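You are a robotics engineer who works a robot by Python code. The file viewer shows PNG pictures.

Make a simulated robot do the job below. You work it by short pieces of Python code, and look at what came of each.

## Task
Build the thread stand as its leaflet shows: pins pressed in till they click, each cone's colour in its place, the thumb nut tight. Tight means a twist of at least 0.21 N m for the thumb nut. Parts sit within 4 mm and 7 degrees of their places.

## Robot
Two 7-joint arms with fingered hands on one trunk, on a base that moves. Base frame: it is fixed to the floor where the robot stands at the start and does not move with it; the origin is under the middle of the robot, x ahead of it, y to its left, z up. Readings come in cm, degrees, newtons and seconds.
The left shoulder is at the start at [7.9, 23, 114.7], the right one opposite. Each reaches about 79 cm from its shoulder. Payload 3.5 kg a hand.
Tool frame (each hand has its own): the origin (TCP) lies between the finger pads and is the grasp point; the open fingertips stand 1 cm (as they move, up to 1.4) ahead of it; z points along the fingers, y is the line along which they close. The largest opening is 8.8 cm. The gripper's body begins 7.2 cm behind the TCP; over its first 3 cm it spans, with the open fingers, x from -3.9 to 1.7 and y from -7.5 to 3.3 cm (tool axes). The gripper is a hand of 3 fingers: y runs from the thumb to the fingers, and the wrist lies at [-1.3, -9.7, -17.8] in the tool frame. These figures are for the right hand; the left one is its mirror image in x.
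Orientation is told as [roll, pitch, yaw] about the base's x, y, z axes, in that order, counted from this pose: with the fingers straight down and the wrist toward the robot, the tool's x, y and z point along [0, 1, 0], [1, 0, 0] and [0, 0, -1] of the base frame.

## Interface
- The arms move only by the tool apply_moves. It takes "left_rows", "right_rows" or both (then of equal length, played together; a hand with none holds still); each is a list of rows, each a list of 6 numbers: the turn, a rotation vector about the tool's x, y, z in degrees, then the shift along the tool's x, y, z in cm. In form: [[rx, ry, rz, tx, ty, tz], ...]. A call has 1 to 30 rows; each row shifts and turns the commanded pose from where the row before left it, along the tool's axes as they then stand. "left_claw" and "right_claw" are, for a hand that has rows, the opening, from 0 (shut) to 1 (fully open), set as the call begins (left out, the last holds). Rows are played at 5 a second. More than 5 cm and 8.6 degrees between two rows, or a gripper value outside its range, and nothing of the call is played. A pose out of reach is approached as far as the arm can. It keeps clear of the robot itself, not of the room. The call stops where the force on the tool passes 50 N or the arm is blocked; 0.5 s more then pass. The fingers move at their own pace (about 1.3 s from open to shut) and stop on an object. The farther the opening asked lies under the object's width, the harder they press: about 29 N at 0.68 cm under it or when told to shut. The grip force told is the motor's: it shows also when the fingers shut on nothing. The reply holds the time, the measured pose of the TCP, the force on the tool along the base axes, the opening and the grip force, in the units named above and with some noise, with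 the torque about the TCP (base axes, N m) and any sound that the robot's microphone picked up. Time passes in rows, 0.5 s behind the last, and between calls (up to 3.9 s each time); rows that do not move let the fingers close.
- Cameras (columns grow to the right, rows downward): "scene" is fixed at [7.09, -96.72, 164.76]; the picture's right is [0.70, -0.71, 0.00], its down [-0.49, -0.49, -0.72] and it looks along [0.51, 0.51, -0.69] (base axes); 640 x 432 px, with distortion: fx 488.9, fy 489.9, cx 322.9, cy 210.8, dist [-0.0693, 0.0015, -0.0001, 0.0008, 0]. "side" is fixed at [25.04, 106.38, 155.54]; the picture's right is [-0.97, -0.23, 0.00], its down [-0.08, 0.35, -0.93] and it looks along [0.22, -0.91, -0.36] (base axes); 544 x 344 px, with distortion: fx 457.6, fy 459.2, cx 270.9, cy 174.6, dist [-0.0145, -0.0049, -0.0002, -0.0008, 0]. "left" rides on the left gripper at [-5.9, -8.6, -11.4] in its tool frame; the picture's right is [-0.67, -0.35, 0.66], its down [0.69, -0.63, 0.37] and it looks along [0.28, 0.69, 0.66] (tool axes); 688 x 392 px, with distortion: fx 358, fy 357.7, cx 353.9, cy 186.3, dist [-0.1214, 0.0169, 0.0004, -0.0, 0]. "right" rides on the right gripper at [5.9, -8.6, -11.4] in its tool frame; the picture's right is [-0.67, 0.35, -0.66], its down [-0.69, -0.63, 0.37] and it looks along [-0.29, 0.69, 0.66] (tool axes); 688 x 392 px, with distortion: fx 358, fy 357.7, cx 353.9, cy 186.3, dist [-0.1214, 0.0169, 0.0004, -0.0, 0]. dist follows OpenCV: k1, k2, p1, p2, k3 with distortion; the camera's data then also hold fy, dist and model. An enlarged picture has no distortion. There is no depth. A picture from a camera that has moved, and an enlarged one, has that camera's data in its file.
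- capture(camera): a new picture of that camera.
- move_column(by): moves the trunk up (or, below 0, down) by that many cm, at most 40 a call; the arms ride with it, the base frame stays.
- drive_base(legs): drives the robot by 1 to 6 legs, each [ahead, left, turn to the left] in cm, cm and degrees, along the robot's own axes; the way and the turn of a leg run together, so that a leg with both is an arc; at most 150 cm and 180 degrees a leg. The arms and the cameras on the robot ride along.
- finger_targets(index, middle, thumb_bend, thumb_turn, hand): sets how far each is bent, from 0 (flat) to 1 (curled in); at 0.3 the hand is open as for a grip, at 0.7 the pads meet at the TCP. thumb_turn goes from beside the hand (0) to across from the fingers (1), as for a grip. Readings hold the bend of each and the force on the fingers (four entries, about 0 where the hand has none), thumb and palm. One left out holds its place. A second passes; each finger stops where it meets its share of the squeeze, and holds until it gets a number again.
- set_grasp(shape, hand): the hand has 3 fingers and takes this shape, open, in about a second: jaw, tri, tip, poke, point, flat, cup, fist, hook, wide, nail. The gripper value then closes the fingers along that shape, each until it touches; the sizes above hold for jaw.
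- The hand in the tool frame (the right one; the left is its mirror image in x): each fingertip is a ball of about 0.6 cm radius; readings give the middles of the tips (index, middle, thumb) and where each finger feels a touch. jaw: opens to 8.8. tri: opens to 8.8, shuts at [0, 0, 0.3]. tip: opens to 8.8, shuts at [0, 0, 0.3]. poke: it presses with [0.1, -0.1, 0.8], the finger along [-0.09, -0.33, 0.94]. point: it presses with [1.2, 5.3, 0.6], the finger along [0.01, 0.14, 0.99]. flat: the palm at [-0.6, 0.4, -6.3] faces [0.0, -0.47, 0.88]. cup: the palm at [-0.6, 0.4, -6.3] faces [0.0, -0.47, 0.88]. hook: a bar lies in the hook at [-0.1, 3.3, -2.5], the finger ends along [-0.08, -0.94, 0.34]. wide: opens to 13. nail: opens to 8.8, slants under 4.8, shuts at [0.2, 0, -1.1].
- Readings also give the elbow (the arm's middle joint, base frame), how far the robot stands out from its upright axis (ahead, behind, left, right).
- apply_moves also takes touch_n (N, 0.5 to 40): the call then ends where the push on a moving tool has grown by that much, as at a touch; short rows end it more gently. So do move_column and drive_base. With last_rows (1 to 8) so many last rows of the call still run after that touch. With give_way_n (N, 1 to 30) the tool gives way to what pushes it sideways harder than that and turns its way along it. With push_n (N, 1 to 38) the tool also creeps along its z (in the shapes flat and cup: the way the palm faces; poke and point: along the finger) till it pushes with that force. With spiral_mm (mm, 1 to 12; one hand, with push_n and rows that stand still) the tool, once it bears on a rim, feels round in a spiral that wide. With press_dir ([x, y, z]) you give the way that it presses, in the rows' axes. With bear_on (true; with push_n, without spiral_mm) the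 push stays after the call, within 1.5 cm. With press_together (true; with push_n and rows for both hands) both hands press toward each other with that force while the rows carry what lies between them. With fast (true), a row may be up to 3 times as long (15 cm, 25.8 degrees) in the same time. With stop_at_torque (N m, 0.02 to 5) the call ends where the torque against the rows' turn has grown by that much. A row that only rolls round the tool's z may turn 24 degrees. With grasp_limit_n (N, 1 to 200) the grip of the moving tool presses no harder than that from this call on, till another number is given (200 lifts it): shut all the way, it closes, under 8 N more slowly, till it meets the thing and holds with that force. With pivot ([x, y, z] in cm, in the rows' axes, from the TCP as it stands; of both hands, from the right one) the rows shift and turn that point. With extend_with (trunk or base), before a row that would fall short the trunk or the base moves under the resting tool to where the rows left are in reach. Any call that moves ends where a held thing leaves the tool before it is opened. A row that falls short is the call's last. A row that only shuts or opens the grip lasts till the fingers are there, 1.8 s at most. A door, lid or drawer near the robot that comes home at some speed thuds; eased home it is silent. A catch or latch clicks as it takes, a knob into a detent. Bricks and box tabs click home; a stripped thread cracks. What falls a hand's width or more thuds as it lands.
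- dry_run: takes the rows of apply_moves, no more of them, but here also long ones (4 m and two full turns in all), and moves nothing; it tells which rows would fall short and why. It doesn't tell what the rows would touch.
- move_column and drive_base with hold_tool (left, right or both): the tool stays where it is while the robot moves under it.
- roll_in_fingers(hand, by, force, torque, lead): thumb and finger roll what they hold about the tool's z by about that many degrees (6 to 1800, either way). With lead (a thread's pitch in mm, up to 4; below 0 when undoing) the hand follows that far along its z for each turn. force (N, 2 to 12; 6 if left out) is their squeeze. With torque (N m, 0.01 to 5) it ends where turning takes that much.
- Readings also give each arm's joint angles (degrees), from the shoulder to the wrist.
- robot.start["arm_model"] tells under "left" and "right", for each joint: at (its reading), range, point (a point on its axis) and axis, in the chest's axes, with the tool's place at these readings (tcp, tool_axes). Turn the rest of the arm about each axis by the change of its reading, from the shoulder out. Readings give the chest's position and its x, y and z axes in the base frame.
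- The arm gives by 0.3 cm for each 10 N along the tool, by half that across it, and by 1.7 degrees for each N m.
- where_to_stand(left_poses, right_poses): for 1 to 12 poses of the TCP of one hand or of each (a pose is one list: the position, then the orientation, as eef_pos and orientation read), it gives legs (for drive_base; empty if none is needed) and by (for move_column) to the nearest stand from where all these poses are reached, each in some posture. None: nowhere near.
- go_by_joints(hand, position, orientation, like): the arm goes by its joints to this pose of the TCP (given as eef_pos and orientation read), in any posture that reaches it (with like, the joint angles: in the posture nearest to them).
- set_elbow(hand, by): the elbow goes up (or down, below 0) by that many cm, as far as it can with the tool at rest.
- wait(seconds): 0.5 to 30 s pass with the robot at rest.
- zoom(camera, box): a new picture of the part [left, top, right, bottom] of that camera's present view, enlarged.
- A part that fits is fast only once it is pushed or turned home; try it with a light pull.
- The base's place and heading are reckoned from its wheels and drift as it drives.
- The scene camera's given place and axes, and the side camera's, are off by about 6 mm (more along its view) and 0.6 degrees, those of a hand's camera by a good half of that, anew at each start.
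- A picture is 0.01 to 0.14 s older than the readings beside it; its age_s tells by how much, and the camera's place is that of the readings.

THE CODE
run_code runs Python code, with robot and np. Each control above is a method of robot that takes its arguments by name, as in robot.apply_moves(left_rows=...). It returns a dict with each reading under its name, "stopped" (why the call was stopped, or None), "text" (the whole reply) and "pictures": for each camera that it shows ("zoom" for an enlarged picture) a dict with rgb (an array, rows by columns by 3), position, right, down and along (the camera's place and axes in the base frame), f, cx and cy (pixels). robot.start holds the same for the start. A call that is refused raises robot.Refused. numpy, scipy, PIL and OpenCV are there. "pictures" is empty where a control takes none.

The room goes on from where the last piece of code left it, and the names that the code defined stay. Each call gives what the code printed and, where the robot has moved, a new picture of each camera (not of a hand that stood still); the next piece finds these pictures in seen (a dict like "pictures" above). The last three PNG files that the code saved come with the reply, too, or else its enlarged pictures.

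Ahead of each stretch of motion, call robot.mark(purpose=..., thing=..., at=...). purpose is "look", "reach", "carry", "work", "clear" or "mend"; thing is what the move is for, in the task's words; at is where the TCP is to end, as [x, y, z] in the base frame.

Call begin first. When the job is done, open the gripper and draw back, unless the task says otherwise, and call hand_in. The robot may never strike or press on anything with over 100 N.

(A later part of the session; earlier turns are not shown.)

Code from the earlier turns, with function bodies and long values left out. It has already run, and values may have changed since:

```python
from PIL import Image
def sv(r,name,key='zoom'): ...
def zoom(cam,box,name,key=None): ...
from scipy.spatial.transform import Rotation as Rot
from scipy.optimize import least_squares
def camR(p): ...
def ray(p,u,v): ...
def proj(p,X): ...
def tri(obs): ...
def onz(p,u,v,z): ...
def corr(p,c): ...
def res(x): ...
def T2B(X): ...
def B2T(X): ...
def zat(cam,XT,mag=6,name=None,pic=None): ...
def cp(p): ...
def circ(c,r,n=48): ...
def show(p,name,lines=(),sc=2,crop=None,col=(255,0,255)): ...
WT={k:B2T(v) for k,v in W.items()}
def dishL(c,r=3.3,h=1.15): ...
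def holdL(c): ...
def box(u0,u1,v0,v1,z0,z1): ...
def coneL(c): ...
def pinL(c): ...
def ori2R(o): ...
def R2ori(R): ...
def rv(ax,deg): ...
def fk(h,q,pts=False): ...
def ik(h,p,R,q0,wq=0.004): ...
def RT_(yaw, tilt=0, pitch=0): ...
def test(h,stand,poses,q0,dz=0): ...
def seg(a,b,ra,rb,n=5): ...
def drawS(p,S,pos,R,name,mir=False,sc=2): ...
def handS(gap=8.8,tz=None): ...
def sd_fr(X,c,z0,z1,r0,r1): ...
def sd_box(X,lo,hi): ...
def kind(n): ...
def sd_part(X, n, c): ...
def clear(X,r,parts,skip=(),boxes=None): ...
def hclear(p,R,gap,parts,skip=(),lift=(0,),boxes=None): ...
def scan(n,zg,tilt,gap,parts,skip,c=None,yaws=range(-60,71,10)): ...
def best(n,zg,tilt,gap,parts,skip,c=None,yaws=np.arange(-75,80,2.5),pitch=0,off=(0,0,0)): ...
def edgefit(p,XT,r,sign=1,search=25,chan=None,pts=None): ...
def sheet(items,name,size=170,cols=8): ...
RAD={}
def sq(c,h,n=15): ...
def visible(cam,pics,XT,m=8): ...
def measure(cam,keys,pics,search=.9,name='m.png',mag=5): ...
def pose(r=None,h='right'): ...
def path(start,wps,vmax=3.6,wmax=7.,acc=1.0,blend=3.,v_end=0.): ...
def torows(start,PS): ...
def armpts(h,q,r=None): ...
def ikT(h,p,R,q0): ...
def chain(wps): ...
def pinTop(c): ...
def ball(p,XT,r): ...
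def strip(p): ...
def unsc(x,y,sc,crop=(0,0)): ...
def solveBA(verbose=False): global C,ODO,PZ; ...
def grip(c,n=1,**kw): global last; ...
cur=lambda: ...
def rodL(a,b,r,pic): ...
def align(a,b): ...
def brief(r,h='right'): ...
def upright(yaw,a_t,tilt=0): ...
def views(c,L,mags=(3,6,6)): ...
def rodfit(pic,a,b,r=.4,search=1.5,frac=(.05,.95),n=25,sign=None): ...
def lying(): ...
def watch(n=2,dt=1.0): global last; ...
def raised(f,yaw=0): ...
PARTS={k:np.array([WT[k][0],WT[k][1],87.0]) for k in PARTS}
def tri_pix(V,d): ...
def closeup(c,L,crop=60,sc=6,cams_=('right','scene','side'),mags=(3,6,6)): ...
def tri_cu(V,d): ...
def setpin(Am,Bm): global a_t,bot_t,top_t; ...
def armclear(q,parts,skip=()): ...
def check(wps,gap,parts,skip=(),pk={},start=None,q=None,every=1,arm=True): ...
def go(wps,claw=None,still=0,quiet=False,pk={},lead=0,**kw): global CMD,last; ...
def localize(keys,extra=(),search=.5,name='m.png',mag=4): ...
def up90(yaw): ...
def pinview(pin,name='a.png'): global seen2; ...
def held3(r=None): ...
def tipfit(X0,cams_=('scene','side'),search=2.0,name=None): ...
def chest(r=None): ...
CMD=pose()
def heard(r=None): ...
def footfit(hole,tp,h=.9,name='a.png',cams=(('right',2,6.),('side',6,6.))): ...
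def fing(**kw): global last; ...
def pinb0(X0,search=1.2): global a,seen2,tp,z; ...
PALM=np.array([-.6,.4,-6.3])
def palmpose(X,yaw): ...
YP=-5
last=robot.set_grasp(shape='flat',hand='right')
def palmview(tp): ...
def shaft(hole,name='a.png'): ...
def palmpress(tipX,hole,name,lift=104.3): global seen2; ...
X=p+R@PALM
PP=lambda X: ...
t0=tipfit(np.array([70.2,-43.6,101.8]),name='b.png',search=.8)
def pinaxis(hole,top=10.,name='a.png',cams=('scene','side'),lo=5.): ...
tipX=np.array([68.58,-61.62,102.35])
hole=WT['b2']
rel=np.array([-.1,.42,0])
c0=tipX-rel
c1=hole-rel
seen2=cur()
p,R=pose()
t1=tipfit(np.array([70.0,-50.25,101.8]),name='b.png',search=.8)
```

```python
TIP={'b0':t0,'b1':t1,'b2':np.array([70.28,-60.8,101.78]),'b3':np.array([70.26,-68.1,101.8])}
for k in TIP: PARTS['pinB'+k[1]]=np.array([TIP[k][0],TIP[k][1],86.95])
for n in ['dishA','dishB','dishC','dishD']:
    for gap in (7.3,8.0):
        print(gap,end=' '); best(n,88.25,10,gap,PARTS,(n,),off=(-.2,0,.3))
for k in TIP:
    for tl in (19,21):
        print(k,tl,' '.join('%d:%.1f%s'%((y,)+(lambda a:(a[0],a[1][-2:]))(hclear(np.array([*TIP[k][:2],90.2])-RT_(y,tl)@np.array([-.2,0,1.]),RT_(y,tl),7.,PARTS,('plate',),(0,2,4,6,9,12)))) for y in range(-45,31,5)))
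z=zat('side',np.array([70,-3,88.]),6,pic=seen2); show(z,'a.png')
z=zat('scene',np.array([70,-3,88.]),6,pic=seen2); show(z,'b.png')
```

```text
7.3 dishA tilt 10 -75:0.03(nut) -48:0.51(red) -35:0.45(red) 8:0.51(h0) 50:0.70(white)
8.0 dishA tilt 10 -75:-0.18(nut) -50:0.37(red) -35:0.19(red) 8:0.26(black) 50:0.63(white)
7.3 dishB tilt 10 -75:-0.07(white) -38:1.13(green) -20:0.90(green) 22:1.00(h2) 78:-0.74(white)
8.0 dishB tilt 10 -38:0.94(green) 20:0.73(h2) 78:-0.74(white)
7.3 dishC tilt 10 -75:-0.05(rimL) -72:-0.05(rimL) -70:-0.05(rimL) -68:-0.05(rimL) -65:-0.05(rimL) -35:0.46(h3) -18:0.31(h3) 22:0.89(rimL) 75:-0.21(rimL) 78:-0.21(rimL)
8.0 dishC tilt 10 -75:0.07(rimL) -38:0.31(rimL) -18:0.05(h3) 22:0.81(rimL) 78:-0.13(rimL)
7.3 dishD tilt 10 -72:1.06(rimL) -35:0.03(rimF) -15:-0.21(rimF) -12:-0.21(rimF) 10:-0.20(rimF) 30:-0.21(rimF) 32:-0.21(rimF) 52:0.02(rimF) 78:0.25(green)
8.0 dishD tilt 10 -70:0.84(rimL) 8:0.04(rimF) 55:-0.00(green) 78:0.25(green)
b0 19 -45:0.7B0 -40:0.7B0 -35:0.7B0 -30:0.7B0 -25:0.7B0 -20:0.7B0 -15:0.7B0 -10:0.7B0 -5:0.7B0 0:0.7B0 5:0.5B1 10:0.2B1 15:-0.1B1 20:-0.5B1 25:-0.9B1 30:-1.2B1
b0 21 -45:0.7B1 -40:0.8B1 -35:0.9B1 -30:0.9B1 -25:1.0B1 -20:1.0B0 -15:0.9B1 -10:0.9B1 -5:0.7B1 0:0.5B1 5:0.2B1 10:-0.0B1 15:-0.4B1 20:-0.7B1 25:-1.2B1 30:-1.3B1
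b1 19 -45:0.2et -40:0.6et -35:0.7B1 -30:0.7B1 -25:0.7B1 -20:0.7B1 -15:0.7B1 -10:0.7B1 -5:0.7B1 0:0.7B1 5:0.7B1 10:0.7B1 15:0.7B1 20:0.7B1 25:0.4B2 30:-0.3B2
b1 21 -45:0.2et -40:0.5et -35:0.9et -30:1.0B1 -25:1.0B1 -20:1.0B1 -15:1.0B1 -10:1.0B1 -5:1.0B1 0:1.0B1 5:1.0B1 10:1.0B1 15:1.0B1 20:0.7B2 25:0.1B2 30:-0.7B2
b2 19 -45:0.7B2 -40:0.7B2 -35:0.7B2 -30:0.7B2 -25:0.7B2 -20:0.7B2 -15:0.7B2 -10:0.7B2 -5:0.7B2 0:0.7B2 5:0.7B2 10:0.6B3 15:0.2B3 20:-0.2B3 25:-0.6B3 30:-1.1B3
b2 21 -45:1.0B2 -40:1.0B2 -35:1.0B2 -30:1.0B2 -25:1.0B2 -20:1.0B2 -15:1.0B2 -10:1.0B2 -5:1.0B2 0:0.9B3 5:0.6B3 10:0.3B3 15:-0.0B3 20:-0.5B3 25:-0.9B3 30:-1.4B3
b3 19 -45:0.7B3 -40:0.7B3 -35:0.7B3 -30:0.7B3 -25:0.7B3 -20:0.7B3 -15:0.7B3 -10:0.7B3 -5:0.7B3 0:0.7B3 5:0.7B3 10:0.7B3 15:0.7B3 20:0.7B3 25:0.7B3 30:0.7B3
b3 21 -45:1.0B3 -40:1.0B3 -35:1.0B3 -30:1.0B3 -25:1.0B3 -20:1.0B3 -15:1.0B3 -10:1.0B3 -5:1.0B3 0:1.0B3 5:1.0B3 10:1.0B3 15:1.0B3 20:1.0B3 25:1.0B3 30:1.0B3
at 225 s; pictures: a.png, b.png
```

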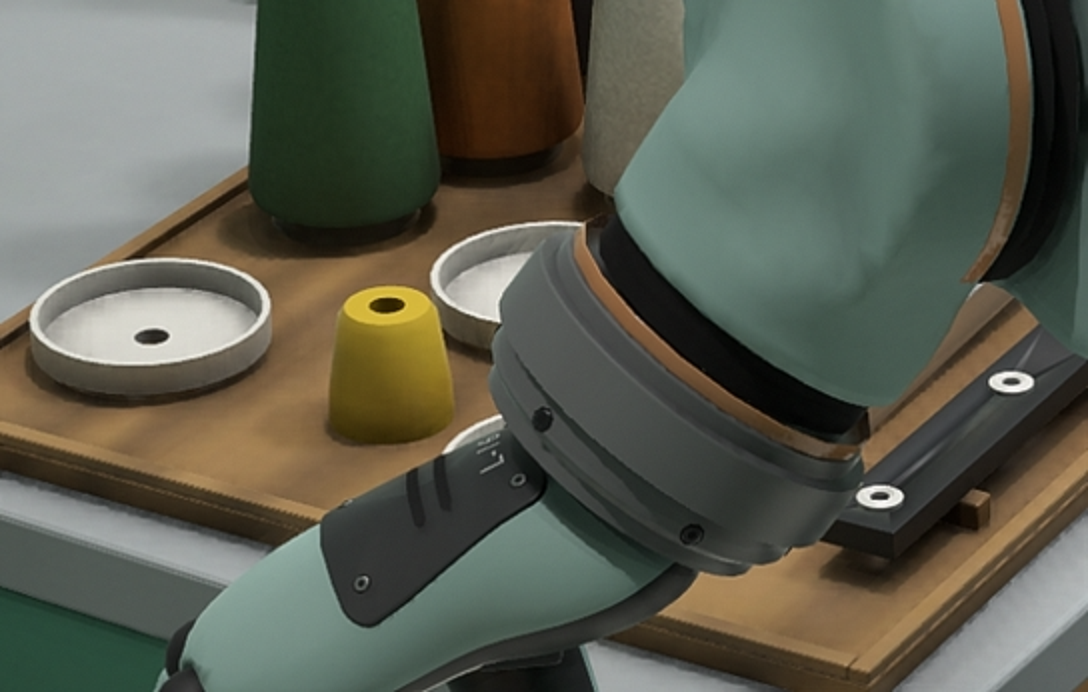

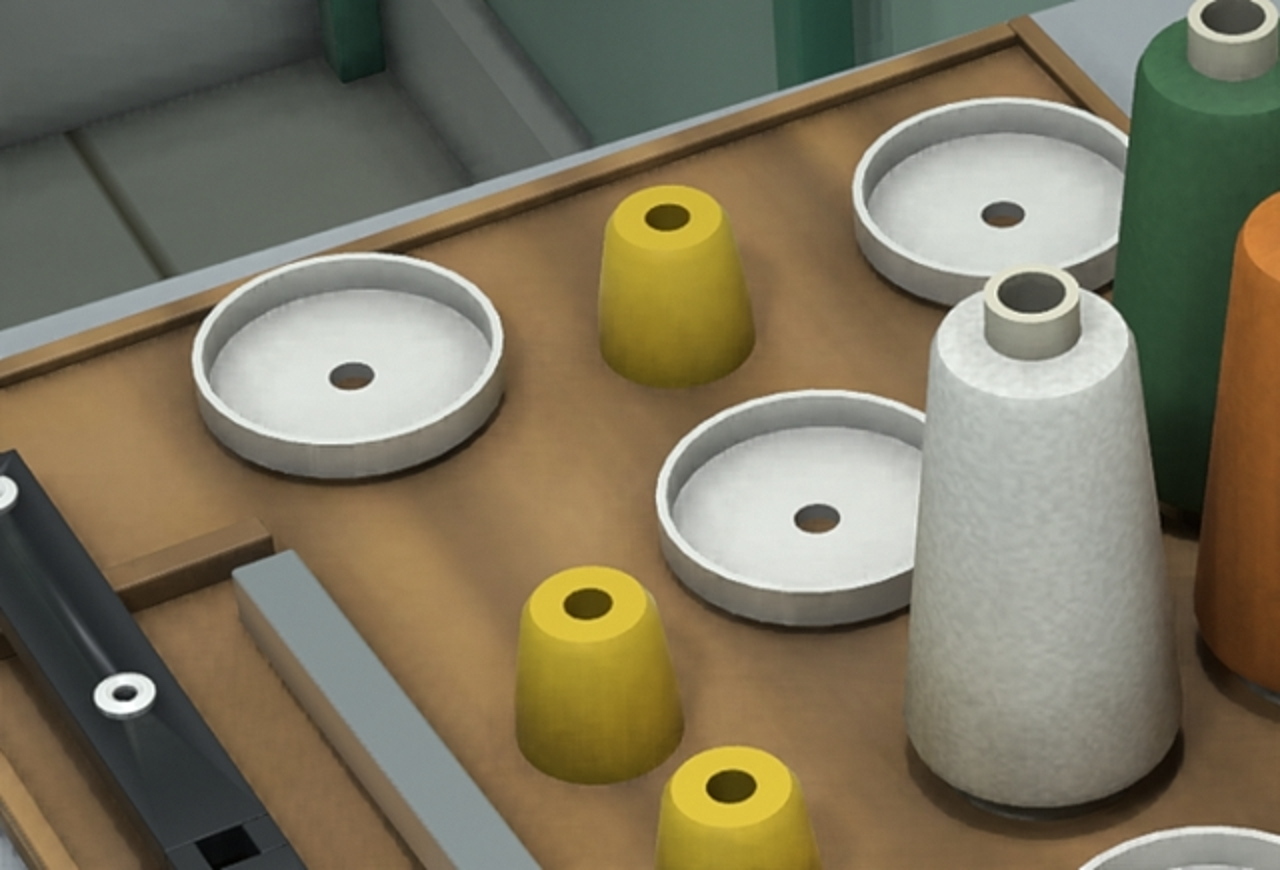

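```python
def scan2(n,zg,tilt,gap,yaws,off=(-.2,0,.3),skip=None,parts=None):
    parts=parts or PARTS; c=parts[n]
    print(n,'tilt',tilt,'gap',gap,' '.join('%d:%.2f%s'%((y,)+(lambda a:(a[0],a[1][:5]))(hclear(np.array([c[0],c[1],zg])-RT_(y,tilt)@np.array(off)*[1,1,0],RT_(y,tilt),gap,parts,skip or (n,),(0,1,2,4,6,9)))) for y in yaws))
for tl in (0,4,8):
    scan2('dishD',88.2,tl,7.2,range(45,91,5))
    scan2('dishD',88.2,tl,7.2,range(-75,-34,5))
for tl in (6,10):
    scan2('dishA',88.25,tl,7.3,list(range(-50,-29,5))+list(range(0,21,5))+list(range(40,66,5)))
    scan2('dishB',88.25,tl,7.5,range(-40,36,10)); scan2('dishC',88.25,tl,7.5,range(10,41,5))
p,R=CMD
for n,y,tl in [('dishA',50,10),('dishB',20,10),('dishC',22,10),('dishD',62,4),('dishD',-55,8)]:
    c=PARTS[n]; print(n,y,end=' ')
    chain([(p+[0,0,12],R),(np.array([c[0],c[1],104]),RT_(y,tl)),(np.array([c[0],c[1],88.2]),RT_(y,tl))])
    q=np.array(last['right_joint angles'])
    for P_,R_ in [(np.array([70,-40,106.]),RT_(y/2,tl)),(np.array([c[0],c[1],104]),RT_(y,tl)),(np.array([c[0],c[1],88.2]),RT_(y,tl))]: q,e,m=ikT('right',P_,R_,q)
    print('    ',q.round(),round(e,2),armclear(q,PARTS))
```

```text
dishD tilt 0 gap 7.2 45:-0.40rimF 50:-0.21rimF 55:0.04rimF 60:0.31rimF 65:0.56green 70:0.42green 75:0.40green 80:0.33green 85:0.33green 90:0.49green
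dishD tilt 0 gap 7.2 -75:0.99rimL -70:0.89rimF -65:0.60rimF -60:0.31rimF -55:0.04rimF -50:-0.21rimF -45:-0.40rimF -40:-0.45rimF -35:-0.45rimF
dishD tilt 4 gap 7.2 45:-0.43rimF 50:-0.22rimF 55:0.03rimF 60:0.25green 65:0.12green 70:0.08green 75:0.14green 80:0.15green 85:0.35green 90:0.64green
dishD tilt 4 gap 7.2 -75:0.99rimL -70:0.91rimF -65:0.60rimF -60:0.31rimF -55:0.04rimF -50:-0.20rimF -45:-0.37rimF -40:-0.41rimF -35:-0.41rimF
dishD tilt 8 gap 7.2 45:-0.44rimF 50:-0.22rimF 55:-0.09green 60:-0.23green 65:-0.30green 70:-0.12green 75:-0.11green 80:0.12green 85:0.50green 90:0.72rimL
dishD tilt 8 gap 7.2 -75:0.98rimL -70:0.91rimF -65:0.60rimF -60:0.31rimF -55:0.05rimF -50:-0.18rimF -45:-0.34rimF -40:-0.37rimF -35:-0.37rimF
dishA tilt 6 gap 7.3 -50:0.41nut -45:0.40red -40:0.37red -35:0.42red -30:0.24red 0:0.15h0 5:0.35h0 10:0.36black 15:0.20black 20:0.13black 40:0.42black 45:0.69black 50:0.58white 55:0.25white 60:-0.04white 65:-0.26white
dishB tilt 6 gap 7.5 -40:1.08green -30:0.79green -20:0.80green -10:0.50green 0:0.45green 10:0.62green 20:0.92h2 30:0.80h2
dishC tilt 6 gap 7.5 10:0.21h3 15:0.53h3 20:0.90h3 25:0.59rimL 30:0.29rimL 35:0.02rimL 40:-0.19rimL
dishA tilt 10 gap 7.3 -50:0.34nut -45:0.43red -40:0.39red -35:0.42red -30:0.25red 0:0.15h0 5:0.35h0 10:0.38black 15:0.20black 20:0.11black 40:0.22black 45:0.47black 50:0.67white 55:0.34white 60:0.04white 65:-0.20white
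dishB tilt 10 gap 7.5 -40:0.90white -30:0.83green -20:0.80green -10:0.49green 0:0.38green 10:0.46green 20:0.89green 30:0.33white
dishC tilt 10 gap 7.5 10:0.07h3 15:0.37h3 20:0.71h3 25:0.59rimL 30:0.30rimL 35:0.04rimL 40:-0.17rimL
dishA 50 every row is in reach
     [ 48.  39. -42.  89.  89. -70.  15.] 0.0 ((np.float64(2.945284172419602), 'blue'), array([ 47.45, -51.1 , 104.06]))
dishB 20 every row is in reach
     [ 63.  22. -63.  86.  56. -74.  80.] 0.0 ((np.float64(4.129091383878709), 'blue'), array([ 52.65, -40.14, 105.92]))
dishC 22 every row is in reach
     [ 69.  10. -71.  84.  54. -79.  94.] 0.0 ((np.float64(7.427569264433517), 'blue'), array([ 53.02, -33.16, 106.67]))
dishD 62 right hand would fall short: row 3 (row 3: the arm is stretched; short by 4.8 cm and 0.0 degrees; the last pose is in reach with the trunk moved by -15.0 cm; with extend_with the robot looks for a place from which the rows are in reach)
     [ 84.  -7. -54.  11. 104. -54. -25.] 1.1 ((np.float64(3.5615927874875464), 'green'), array([ 52.27, -22.79, 113.19]))
dishD -55 right hand would fall short: row 2, 3 (row 2: the arm is stretched; short by 4.4 cm and 4.0 degrees; no clear posture reaches the last pose from here; it does with the base 7.1 cm ahead and 7.1 to the left; with extend_with the robot looks for a place from which the rows are in reach)
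     [ 91. -20. -89.  11.  82. -84. 141.] 3.71 ((np.float64(11.49718952771711), 'h3'), array([ 48.  , -16.7 , 113.38]))
at 225 s; pictures: scene, side
```

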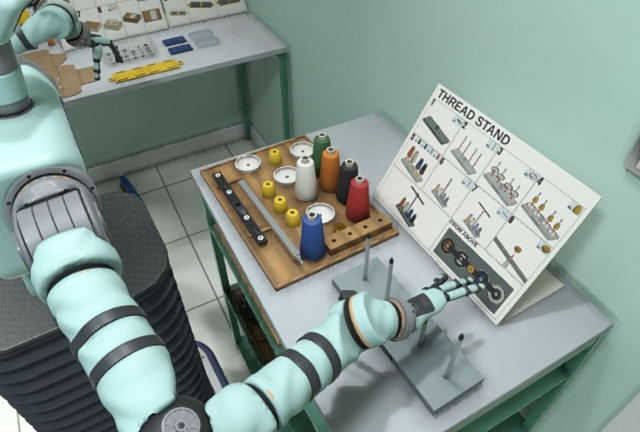

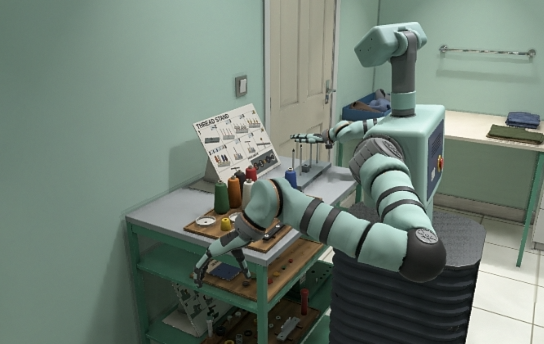

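```python
p,R=CMD; print(chest()[0], armpts('right',np.array(last['right_joint angles']))[2][:2])
def reach(poses,sh):
    sh=np.array(sh,float)
    t=robot.dry_run(right_rows=torows(pose(),[(p+[0,0,10],R)]+[(np.array(a_,float)-sh,b_) for a_,b_ in poses]))['text'].split('\n')[0]
    return 'ok' if t.startswith('every') else t[27:150]
tests={'D66':[([72,-20,106],RT_(30)),([80.6,.6,102],RT_(66)),([80.6,.6,88.2],RT_(66))],
 'D88':[([72,-20,106],RT_(30)),([80.6,.6,102],RT_(88,8)),([80.6,.6,88.2],RT_(88,8))],
 'D-66':[([72,-20,106],RT_(-30)),([80.6,.6,102],RT_(-66,8)),([80.6,.6,88.2],RT_(-66,8))],
 'b3dish':[([70.3,-68,104],RT_(-15,19)),([70.3,-68,89.8],RT_(-15,19))],
 'b3cone':[([70.3,-68,112],RT_(0)),([70.3,-68,97],RT_(0))]}
for sh in ([0,8,0],[0,12,0],[0,8,-5],[0,12,-5],[0,16,-5]):
    print(sh)
    for k,v in tests.items(): print('   ',k,reach(v,sh))
```

```text
[ 20.46 -13.37 119.6 ] [[ 24.33 -30.43 119.4 ]
 [ 24.6  -37.16 119.41]]
[0, 8, 0]
    D66 ok
    D88 : row 3, 4 (row 3: the arm is stretched; short by 1.0 cm and 3.0 degrees; the last pose is in reach with the trunk moved by
    D-66 : row 3, 4 (row 3: the arm is stretched; short by 0.5 cm and 1.0 degrees; the last pose is in reach with the trunk moved by
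    b3dish ok
    b3cone ok
[0, 12, 0]
    D66 ok
    D88 : row 4 (row 4: the arm is stretched; short by 11.4 cm and 0.0 degrees; the last pose is in reach with the trunk moved by -
    D-66 ok
    b3dish ok
    b3cone ok
[0, 8, -5]
    D66 ok
    D88 : row 3, 4 (row 3: the arm is stretched; short by 1.1 cm and 3.0 degrees; the last pose is in reach with the trunk moved by
    D-66 : row 3, 4 (row 3: the arm is stretched; short by 0.5 cm and 1.0 degrees; the last pose is in reach with the trunk moved by
    b3dish ok
    b3cone ok
[0, 12, -5]
    D66 ok
    D88 : row 4 (row 4: the arm is stretched; short by 4.6 cm and 0.0 degrees; the last pose is in reach with the trunk moved by -1
    D-66 ok
    b3dish ok
    b3cone ok
[0, 16, -5]
    D66 ok
    D88 ok
    D-66 ok
    b3dish : row 2, 3 (row 2: the arm is stretched; short by 1.7 cm and 2.0 degrees; the last pose is in reach with the trunk moved by
    b3cone : row 2, 3 (row 2: the arm is stretched; short by 1.4 cm and 1.0 degrees; another posture of the arm reaches the last pose;
at 225 s; pictures: scene, side
```

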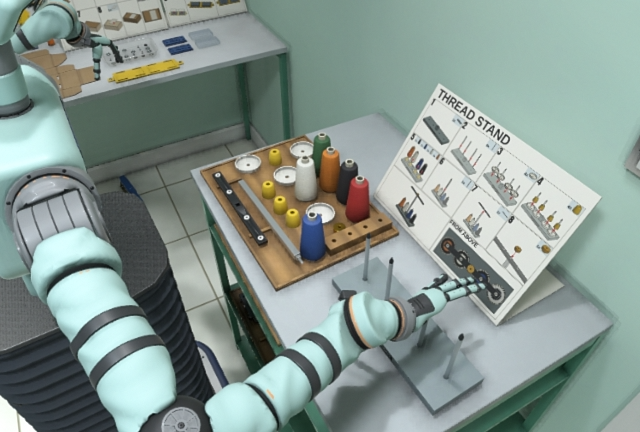

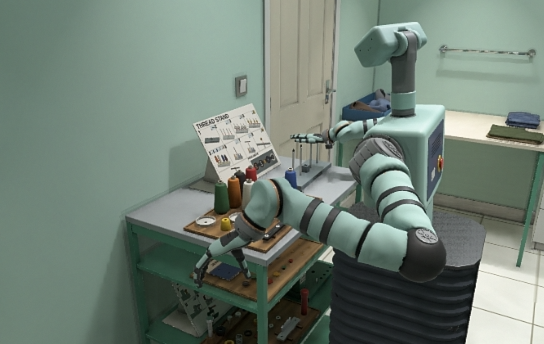

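```python
q_=cp(dict(seen2['scene'],cam='scene'))
print('other table edge',[B2T(onz(q_,u_,v_,86)).round() for u_,v_ in [(80,102),(285,50)]])
p,R=CMD
P1=np.array([71.,-57,107.5]); R1=RT_(-5,4,-12)
robot.mark(purpose='reach',thing='first dish',at=list(T2B([72.2,-6.6,88.25])))
go([(p+[0,0,4],R,2.,2),(P1,R1)],quiet=True)
last=robot.set_grasp(shape='jaw',hand='right')
last=robot.drive_base(legs=[[0,11,0]]); brief(last); CMD=pose()
print(last['robot x, y, heading'],last['stopped'],B2T(last['left_eef_pos']))
```

```text
other table edge [array([34., 61., 86.]), array([105.,  58.,  86.])]
rows 8 miss [-0.01  0.   -0.15] [ 0.1 -0.   0.4]
t 229.3 stop None | T [ 70.96 -46.   107.38] ori [  4.2 -12.   -5.5] F [ 0.5 -0.2  0.1] M [-0.02  0.   -0.01] gap 8.46 grip 0.0 
   tips [[0.48, 4.91, 0.25], [-0.88, 5.04, 0.32], [-0.02, -5.0, 0.18]] ff [0.0, 0.1, 0.1, 0.0, 0.0, 0.0] 
   q [25.6, 102.9, -23.4, 110.2, 84.2, -45.5, 56.4] elbow [ 30. -56. 126.] chest z 119.55
   touch None meanF None
[19.2, -7.64, -14.3] None [ 43.73  54.3  102.  ]
at 229 s; pictures: scene, right, left, side
```

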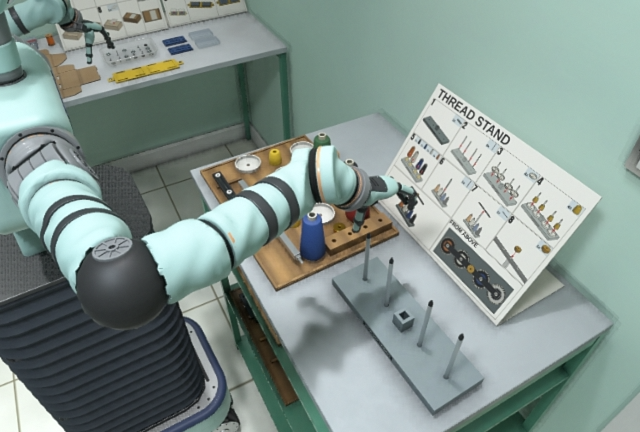

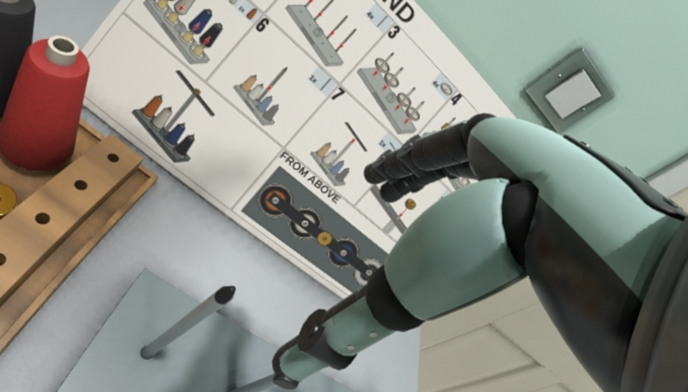

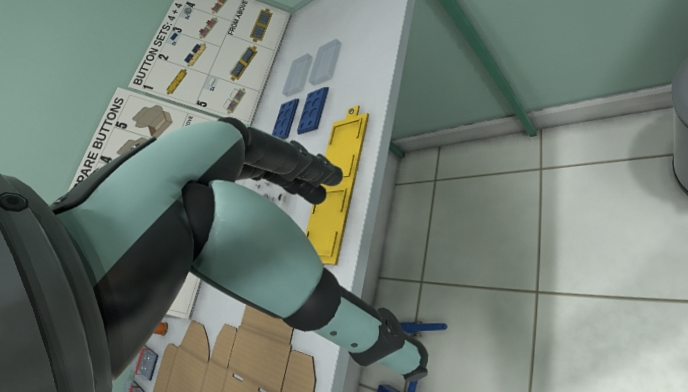

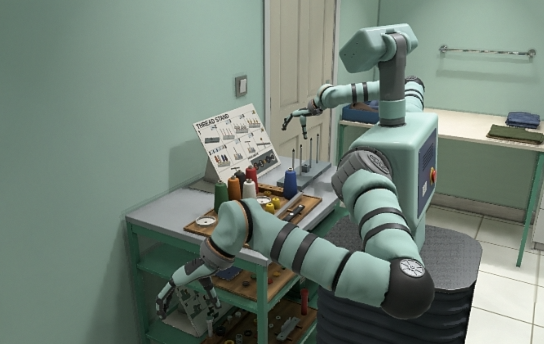

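```python
off=np.zeros(3)
def gpose(c,zg,yaw,tilt,o=(-.2,0,.3)):
    R=RT_(yaw,tilt); return np.array([c[0],c[1],zg])-R@np.array(o)*[1,1,0]-off,R
G,Rg=gpose(PARTS['dishB'],88.25,20,10)
W=[(np.array([71.5,-14,104.5]),RT_(14,10),None,6),(G+[0,0,12],Rg)]
check(W,7.6,PARTS,start=CMD,pk=dict(vmax=4.5,acc=1.2))
go(W,claw=7.6/8.8,pk=dict(vmax=4.5,acc=1.2),still=1)
o=localize(['dishB','dishC','dishD','h3','h2','h1','green','white','orange'],search=.8)
```

```text
13 rows: 4.6pinB0 4.5pinB0 5.3pinB0 7.7blue 6.4blue 6.6blue 7.4red 6.5white 5.3white 5.1green 3.9green 3.6green 3.7green
   arm (np.float64(11.7), 'blue', 12) q end [ 66.  43. -52. 106.  78. -85.  79.] elbow [ 52. -39. 112.] err 0.00
rows 14 miss [ 0.01 -0.15  0.09] [-0.1 -0.   0. ]
t 232.6 stop None | T [ 72.15  -6.62 100.34] ori [ 9.9  0.  20. ] F [-0.5  0.5 -0.1] M [ 0.01 -0.01  0.  ] gap 7.46 grip 0.0 
   tips [[0.48, 4.41, 0.26], [-1.05, 4.47, 0.28], [-0.04, -4.54, 0.33]] ff [0.0, 0.1, 0.0, 0.0, 0.0, 0.0] 
   q [66.4, 43.0, -51.6, 106.4, 77.8, -86.6, 80.3] elbow [ 53. -40. 112.] chest z 119.58
   touch None meanF None
dishB off cm [-0.08  0.22]; dishC off cm [-0.15  0.23]; dishD off cm [-0.07  0.18]; h3 off cm [-0.09  0.18]; green off cm [-0.84 -0.33]; orange off cm [0.01 0.21]; 
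true-reported [ 0.19  0.06  0.02  0.25  0.07 -0.03] sd [0.04 0.05 0.03] res 26.4
at 233 s; pictures: scene, right, side, m.png
```

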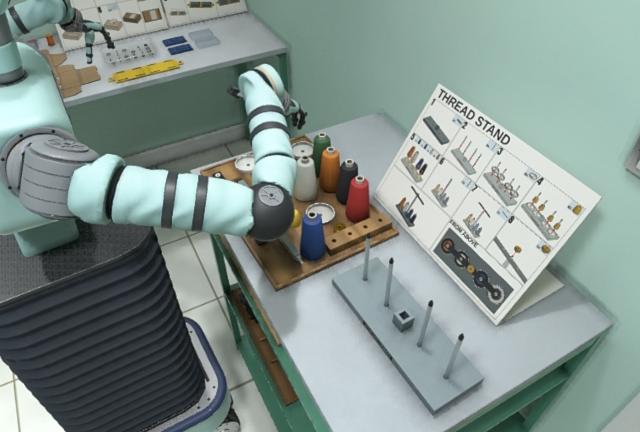

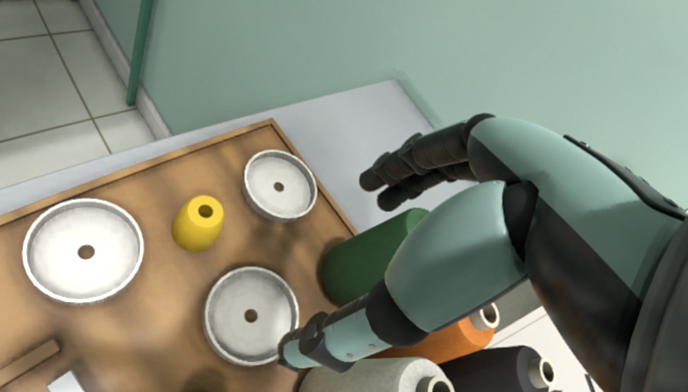

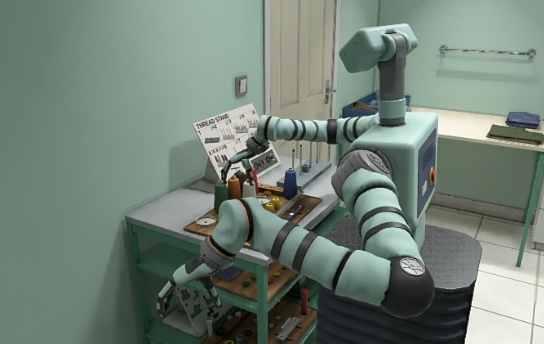

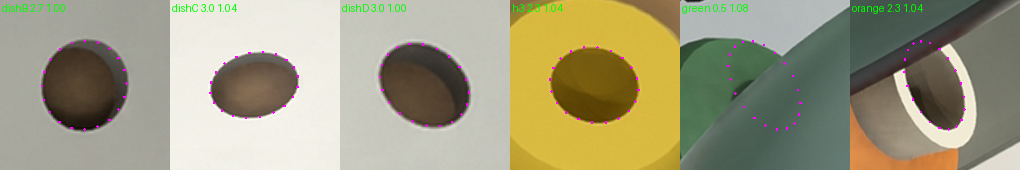

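```python
def localize(keys,search=.6,name='m.png',mag=4,minsc=1.5,prior=None):
    pics={'right':robot.capture(camera='right')['pictures']['right']}; ob=[]; items=[]
    for k in keys:
        if not visible('right',pics,WT[k]): continue
        pz=zat('right',WT[k],mag,pic=pics); dep=(T2B(WT[k])-pz['position'])@pz['along']
        uv,d,s,sc_,E=edgefit(pz,WT[k],RAD[k][0],RAD[k][1],search*pz['f']/dep,pts=sq(WT[k],.65) if k=='sock' else None)
        items.append((pz,uv,E,'%s %.1f %.2f'%(k,s,sc_)))
        if s>minsc: ob.append((pz,WT[k],uv)); print(k,(d*dep/pz['f']).round(2),end='; ')
    if items and name: sheet(items,name)
    p,R=pose(); pr=np.zeros(3) if prior is None else prior
    def f(x):
        e=[]
        for pic,X,uv in ob:
            Xr=Rot.from_rotvec(np.radians(x[3:])).inv().apply(np.array(X)-p-x[:3])+p; q=cp(pic); dep=(T2B(Xr)-q['position'])@q['along']; e+=list((proj(q,T2B(Xr))-uv)*dep/q['f']/.03)
        return np.r_[e,(x[:3]-pr)/.15,x[3:]/.2]
    s=least_squares(f,np.zeros(6),loss='soft_l1',f_scale=1.5); sd=np.sqrt(np.diag(np.linalg.inv(s.jac.T@s.jac)))
    print('\n  true-reported',s.x,'sd',sd[:3],'res',np.abs(s.fun[:-6]).max().round(1) if ob else None); return s.x[:3]
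off=localize(['dishB','dishC','dishD','h3','orange'],name=None)
G,Rg=gpose(PARTS['dishB'],88.25,20,10)
go([(G+[0,0,1.7],Rg)],pk=dict(vmax=3,acc=.8),still=1)
o=localize(['dishB','dishC','dishD','h3','h2'],prior=off)
seen2=cur(); print(pose()[0]+o-G-off)
```

```text
dishB [-0.07  0.22]; dishC [-0.15  0.23]; dishD [-0.07  0.18]; h3 [-0.09  0.18]; orange [0.01 0.21]; 
  true-reported [ 0.17  0.12  0.01  0.03 -0.03 -0.04] sd [0.04 0.04 0.03] res 0.5
rows 8 miss [-0.21  0.06 -0.18] [-0.1 -0.   0. ]
t 234.4 stop None | T [71.76 -6.54 89.76] ori [ 9.9  0.  20. ] F [ 0.7 -0.2  0.3] M [-0.01 -0.    0.  ] gap 7.46 grip 0.0 
   tips [[0.48, 4.41, 0.26], [-1.05, 4.47, 0.28], [-0.04, -4.54, 0.33]] ff [0.1, 0.0, 0.1, 0.1, 0.1, 0.0] 
   q [55.4, 38.5, -55.6, 101.2, 61.8, -75.0, 74.4] elbow [ 50. -39. 106.] chest z 119.58
   touch None meanF None
dishB [0.02 0.03]; dishC [-0.03  0.03]; dishD [0.03 0.  ]; h3 [ 0. -0.]; 
  true-reported [ 0.05  0.04 -0.05  0.01  0.05 -0.02] sd [0.03 0.02 0.04] res 0.4
[-0.34 -0.03  1.46]
at 234 s; pictures: scene, right, side, m.png
```

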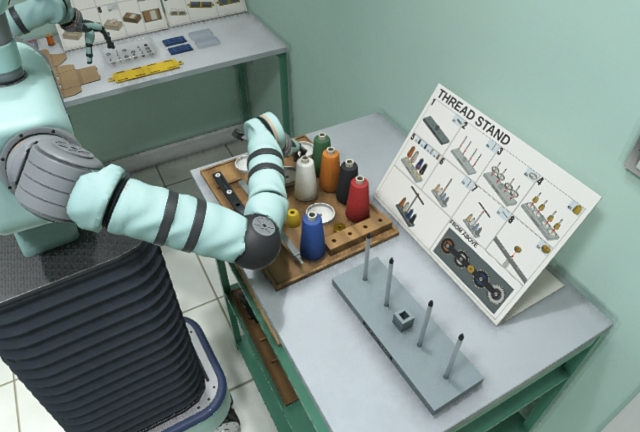

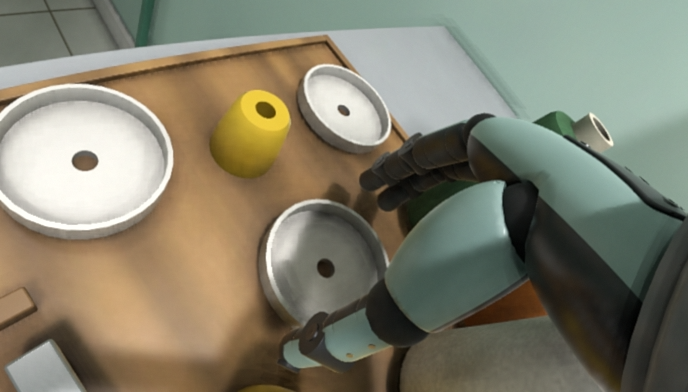

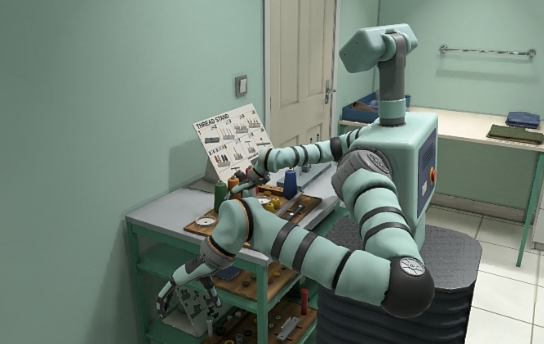

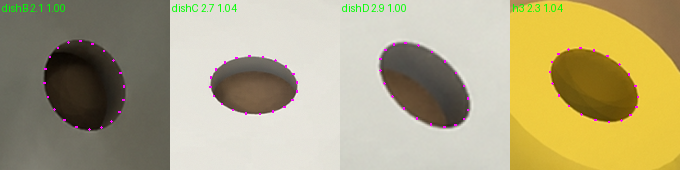

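```python
p,R=CMD
go([(p+[.3,.03,-.9],R,.6,.3),(p+[.3,.03,-1.62],R,.22)],pk=dict(acc=.35),touch_n=2)
grip(0,n=2,grasp_limit_n=8)
```

```text
rows 6 miss [ 0.04 -0.05 -0.16] [-0.  -0.1  0. ]
t 235.9 stop None | T [72.26 -6.61 88.11] ori [ 9.9 -0.1 20. ] F [-0.4  0.3 -0.4] M [0.03 0.01 0.04] gap 7.46 grip 0.0 
   tips [[0.48, 4.41, 0.26], [-1.05, 4.47, 0.28], [-0.04, -4.54, 0.33]] ff [0.1, 0.0, 0.1, 0.0, 0.1, 0.1] 
   q [54.3, 37.5, -56.1, 98.7, 59.7, -72.4, 72.4] elbow [ 50. -39. 105.] chest z 119.58
   touch None meanF None
t 237.2 stop None | T [72.3  -6.6  88.16] ori [ 9.9  0.  20. ] F [-0.7 -0.1 -0.5] M [ 0.01  0.02 -0.02] gap 6.07 grip 8.2 
   tips [[0.5, 3.59, 0.27], [-0.9, 3.6, 0.41], [0.02, -3.61, 0.31]] ff [5.5, 2.2, 0.1, 0.1, 7.7, 0.1] 
   q [54.4, 37.5, -56.1, 98.6, 59.8, -72.4, 72.3] elbow [ 50. -39. 105.] chest z 119.58
   touch [[0.47, 3.22, 0.29], [-0.83, 3.23, 0.35], [0.05, -3.22, 0.25]] meanF [-0.25 -0.02  0.31]
at 237 s; pictures: scene, right, side
```

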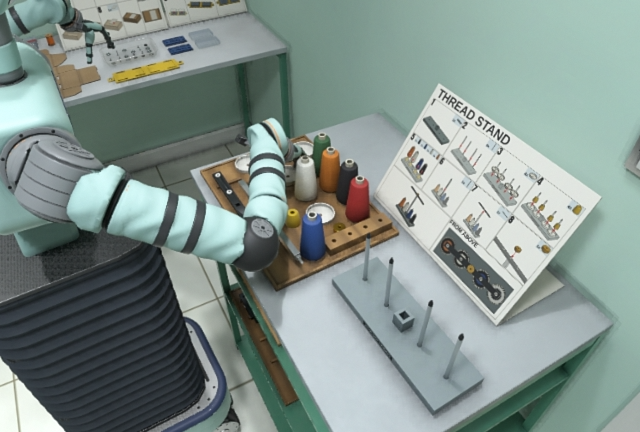

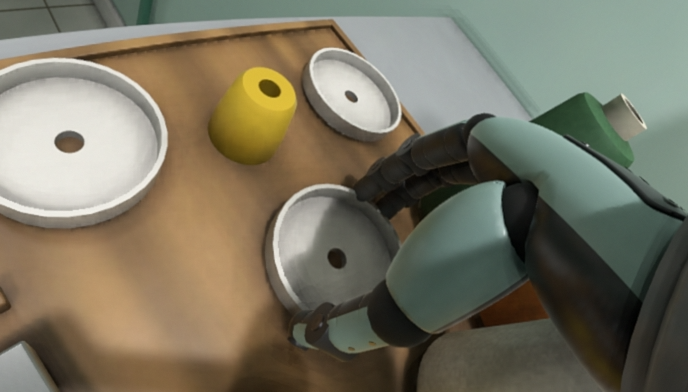

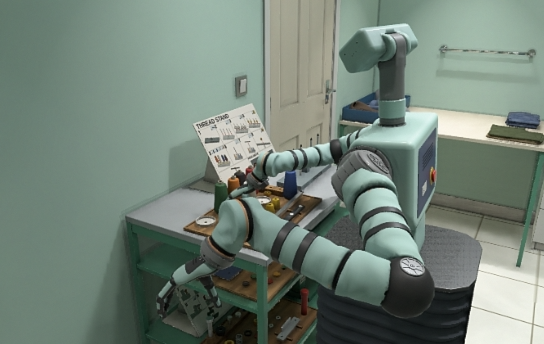

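```python
def inhand(key,zf,r=None):
    """where the top of the held part's hole lies in the tool frame, while the part still stands at height zf"""
    pics={'right':robot.capture(camera='right')['pictures']['right']}; X=WT[key].copy()
    pz=zat('right',X,4,pic=pics); q=cp(pz); dep=(T2B(X)-q['position'])@q['along']
    uv,d,s,sc_,E=edgefit(pz,X,r or RAD[key][0],1,.7*pz['f']/dep); sheet([(pz,uv,E,'%s %.1f'%(key,s))],'b.png')
    Xs=B2T(onz(q,*uv,zf)); p,R=pose(); h=R.T@(Xs-p); print('hole in tool',h,'score',round(s,1)); return h,R.T@np.array([0,0,1.])
o=localize(['dishC','dishD','h3'],prior=np.array([.05,.04,-.05]),name=None)
hT,nT=inhand('dishB',87.31-o[2])
PARTS.pop('dishB')
p,R=CMD; Rp=RT_(-18,19); tip=TIP['b0']
Pp_=tip+[0,0,1.3]-Rp@hT-np.array([.05,.08,0])
W=[(p+[0,0,14.5],R,3.,3),(np.array([71.,-28,105.]),RT_(-5,15),None,6),(Pp_,Rp)]
PS,_=check(W,6.2,PARTS,start=CMD,pk=dict(vmax=4,acc=.8))
def partclear(PS,hT,nT,r=3.3,h0=-.31,h1=.8,skip=(),parts=None):
    out=[]
    for p_,R_ in PS:
        n=R_@nT; e1=np.cross(n,[1,0,0]); e1/=np.linalg.norm(e1); e2=np.cross(n,e1); t=np.linspace(0,2*np.pi,24,endpoint=False)[:,None]
        X=np.vstack([p_+R_@hT+n*h+rr*(np.cos(t)*e1+np.sin(t)*e2) for h in (h0,h1) for rr in (r,r*.66,r*.33)]); c=clear(X,0,parts or PARTS,skip); out.append(c)
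    print('  part:',' '.join('%.1f%s'%(c[0],c[1][:5]) for c in out)); return out
partclear(PS,hT,nT)
chain([w[:2] for w in W]+[(Pp_-[0,0,14],Rp)])
```

```text
dishC [-0.05  0.06]; dishD [-0.    0.05]; h3 [-0.01  0.03]; 
  true-reported [ 0.06  0.06 -0.02  0.02 -0.02 -0.01] sd [0.03 0.03 0.05] res 0.3
hole in tool [-0.13  0.07  0.82] score 2.1
19 rows: 1.0green 1.1green 1.3green 1.7green 2.6green 4.1green 5.0green 5.2white 4.3white 5.4white 6.9red 6.3red 5.6blue 5.4blue 5.4pinB0 3.4pinB0 2.6pinB0 2.8pinB0 3.0pinB0
   arm (np.float64(5.6), 'blue', 0) q end [ 32.  99. -32. 108.  94. -49.  68.] elbow [ 31. -56. 125.] err 0.00
  part: 1.7table 2.5white 2.7white 2.9white 3.2white 3.9white 4.3white 3.7white 4.1white 4.7white 6.2white 6.2blue 5.4blue 5.5blue 3.0pinB0 0.8pinB0 0.7pinB0 0.8pinB0 1.0pinB0
every row is in reach
at 237 s; pictures: scene, side, b.png
```

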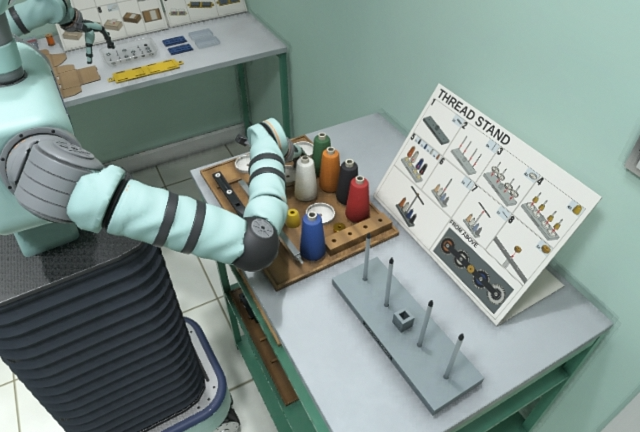

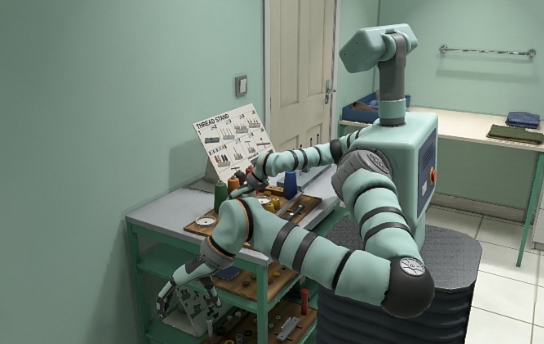

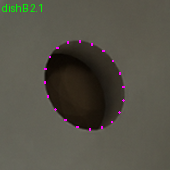

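```python
W=[(p+[0,0,14.5],R,3.,3),(np.array([71.,-28,105.5]),RT_(-5,15),None,6),(Pp_+[0,1,1.5],Rp,None,2),(Pp_,Rp)]
robot.mark(purpose='carry',thing='first dish',at=list(T2B(Pp_-[0,0,14])))
go(W,pk=dict(vmax=4,acc=.8),still=1)
seen2=cur(); p,R=pose()
def dishL(c,n):
    A=align([0,0,1],n); return [circ([0,0,0],.475)@A.T+c,circ([0,0,.79],3.3)@A.T+c,circ([0,0,-.31],3.3)@A.T+c]
c=p+R@hT; V=views(c,lambda z:dishL(c,R@nT)+rodL(tip,tip-[0,0,13.4],.4,z),mags=(1.6,6,6))
```

```text
rows 20 miss [0.02 0.02 0.1 ] [-0.   0.2 -0.1]
t 242.0 stop None | T [ 69.97 -43.82 103.99] ori [ 18.9   0.2 -18.1] F [-0.5  0.2 -0.5] M [-0.02 -0.01  0.  ] gap 6.04 grip 8.0 
   tips [[0.5, 3.59, 0.27], [-0.9, 3.6, 0.41], [-0.03, -3.75, 0.29]] ff [5.4, 2.2, 0.1, 0.0, 7.4, 0.0] 
   q [26.1, 97.9, -23.8, 108.3, 94.4, -52.8, 69.0] elbow [ 31. -56. 123.] chest z 119.3
   touch [[0.41, 3.22, 0.38], [-0.73, 3.22, 0.37], [0.1, -3.17, 0.37]] meanF None
at 242 s; pictures: scene, right, side, a.png, b.png, c.png
```

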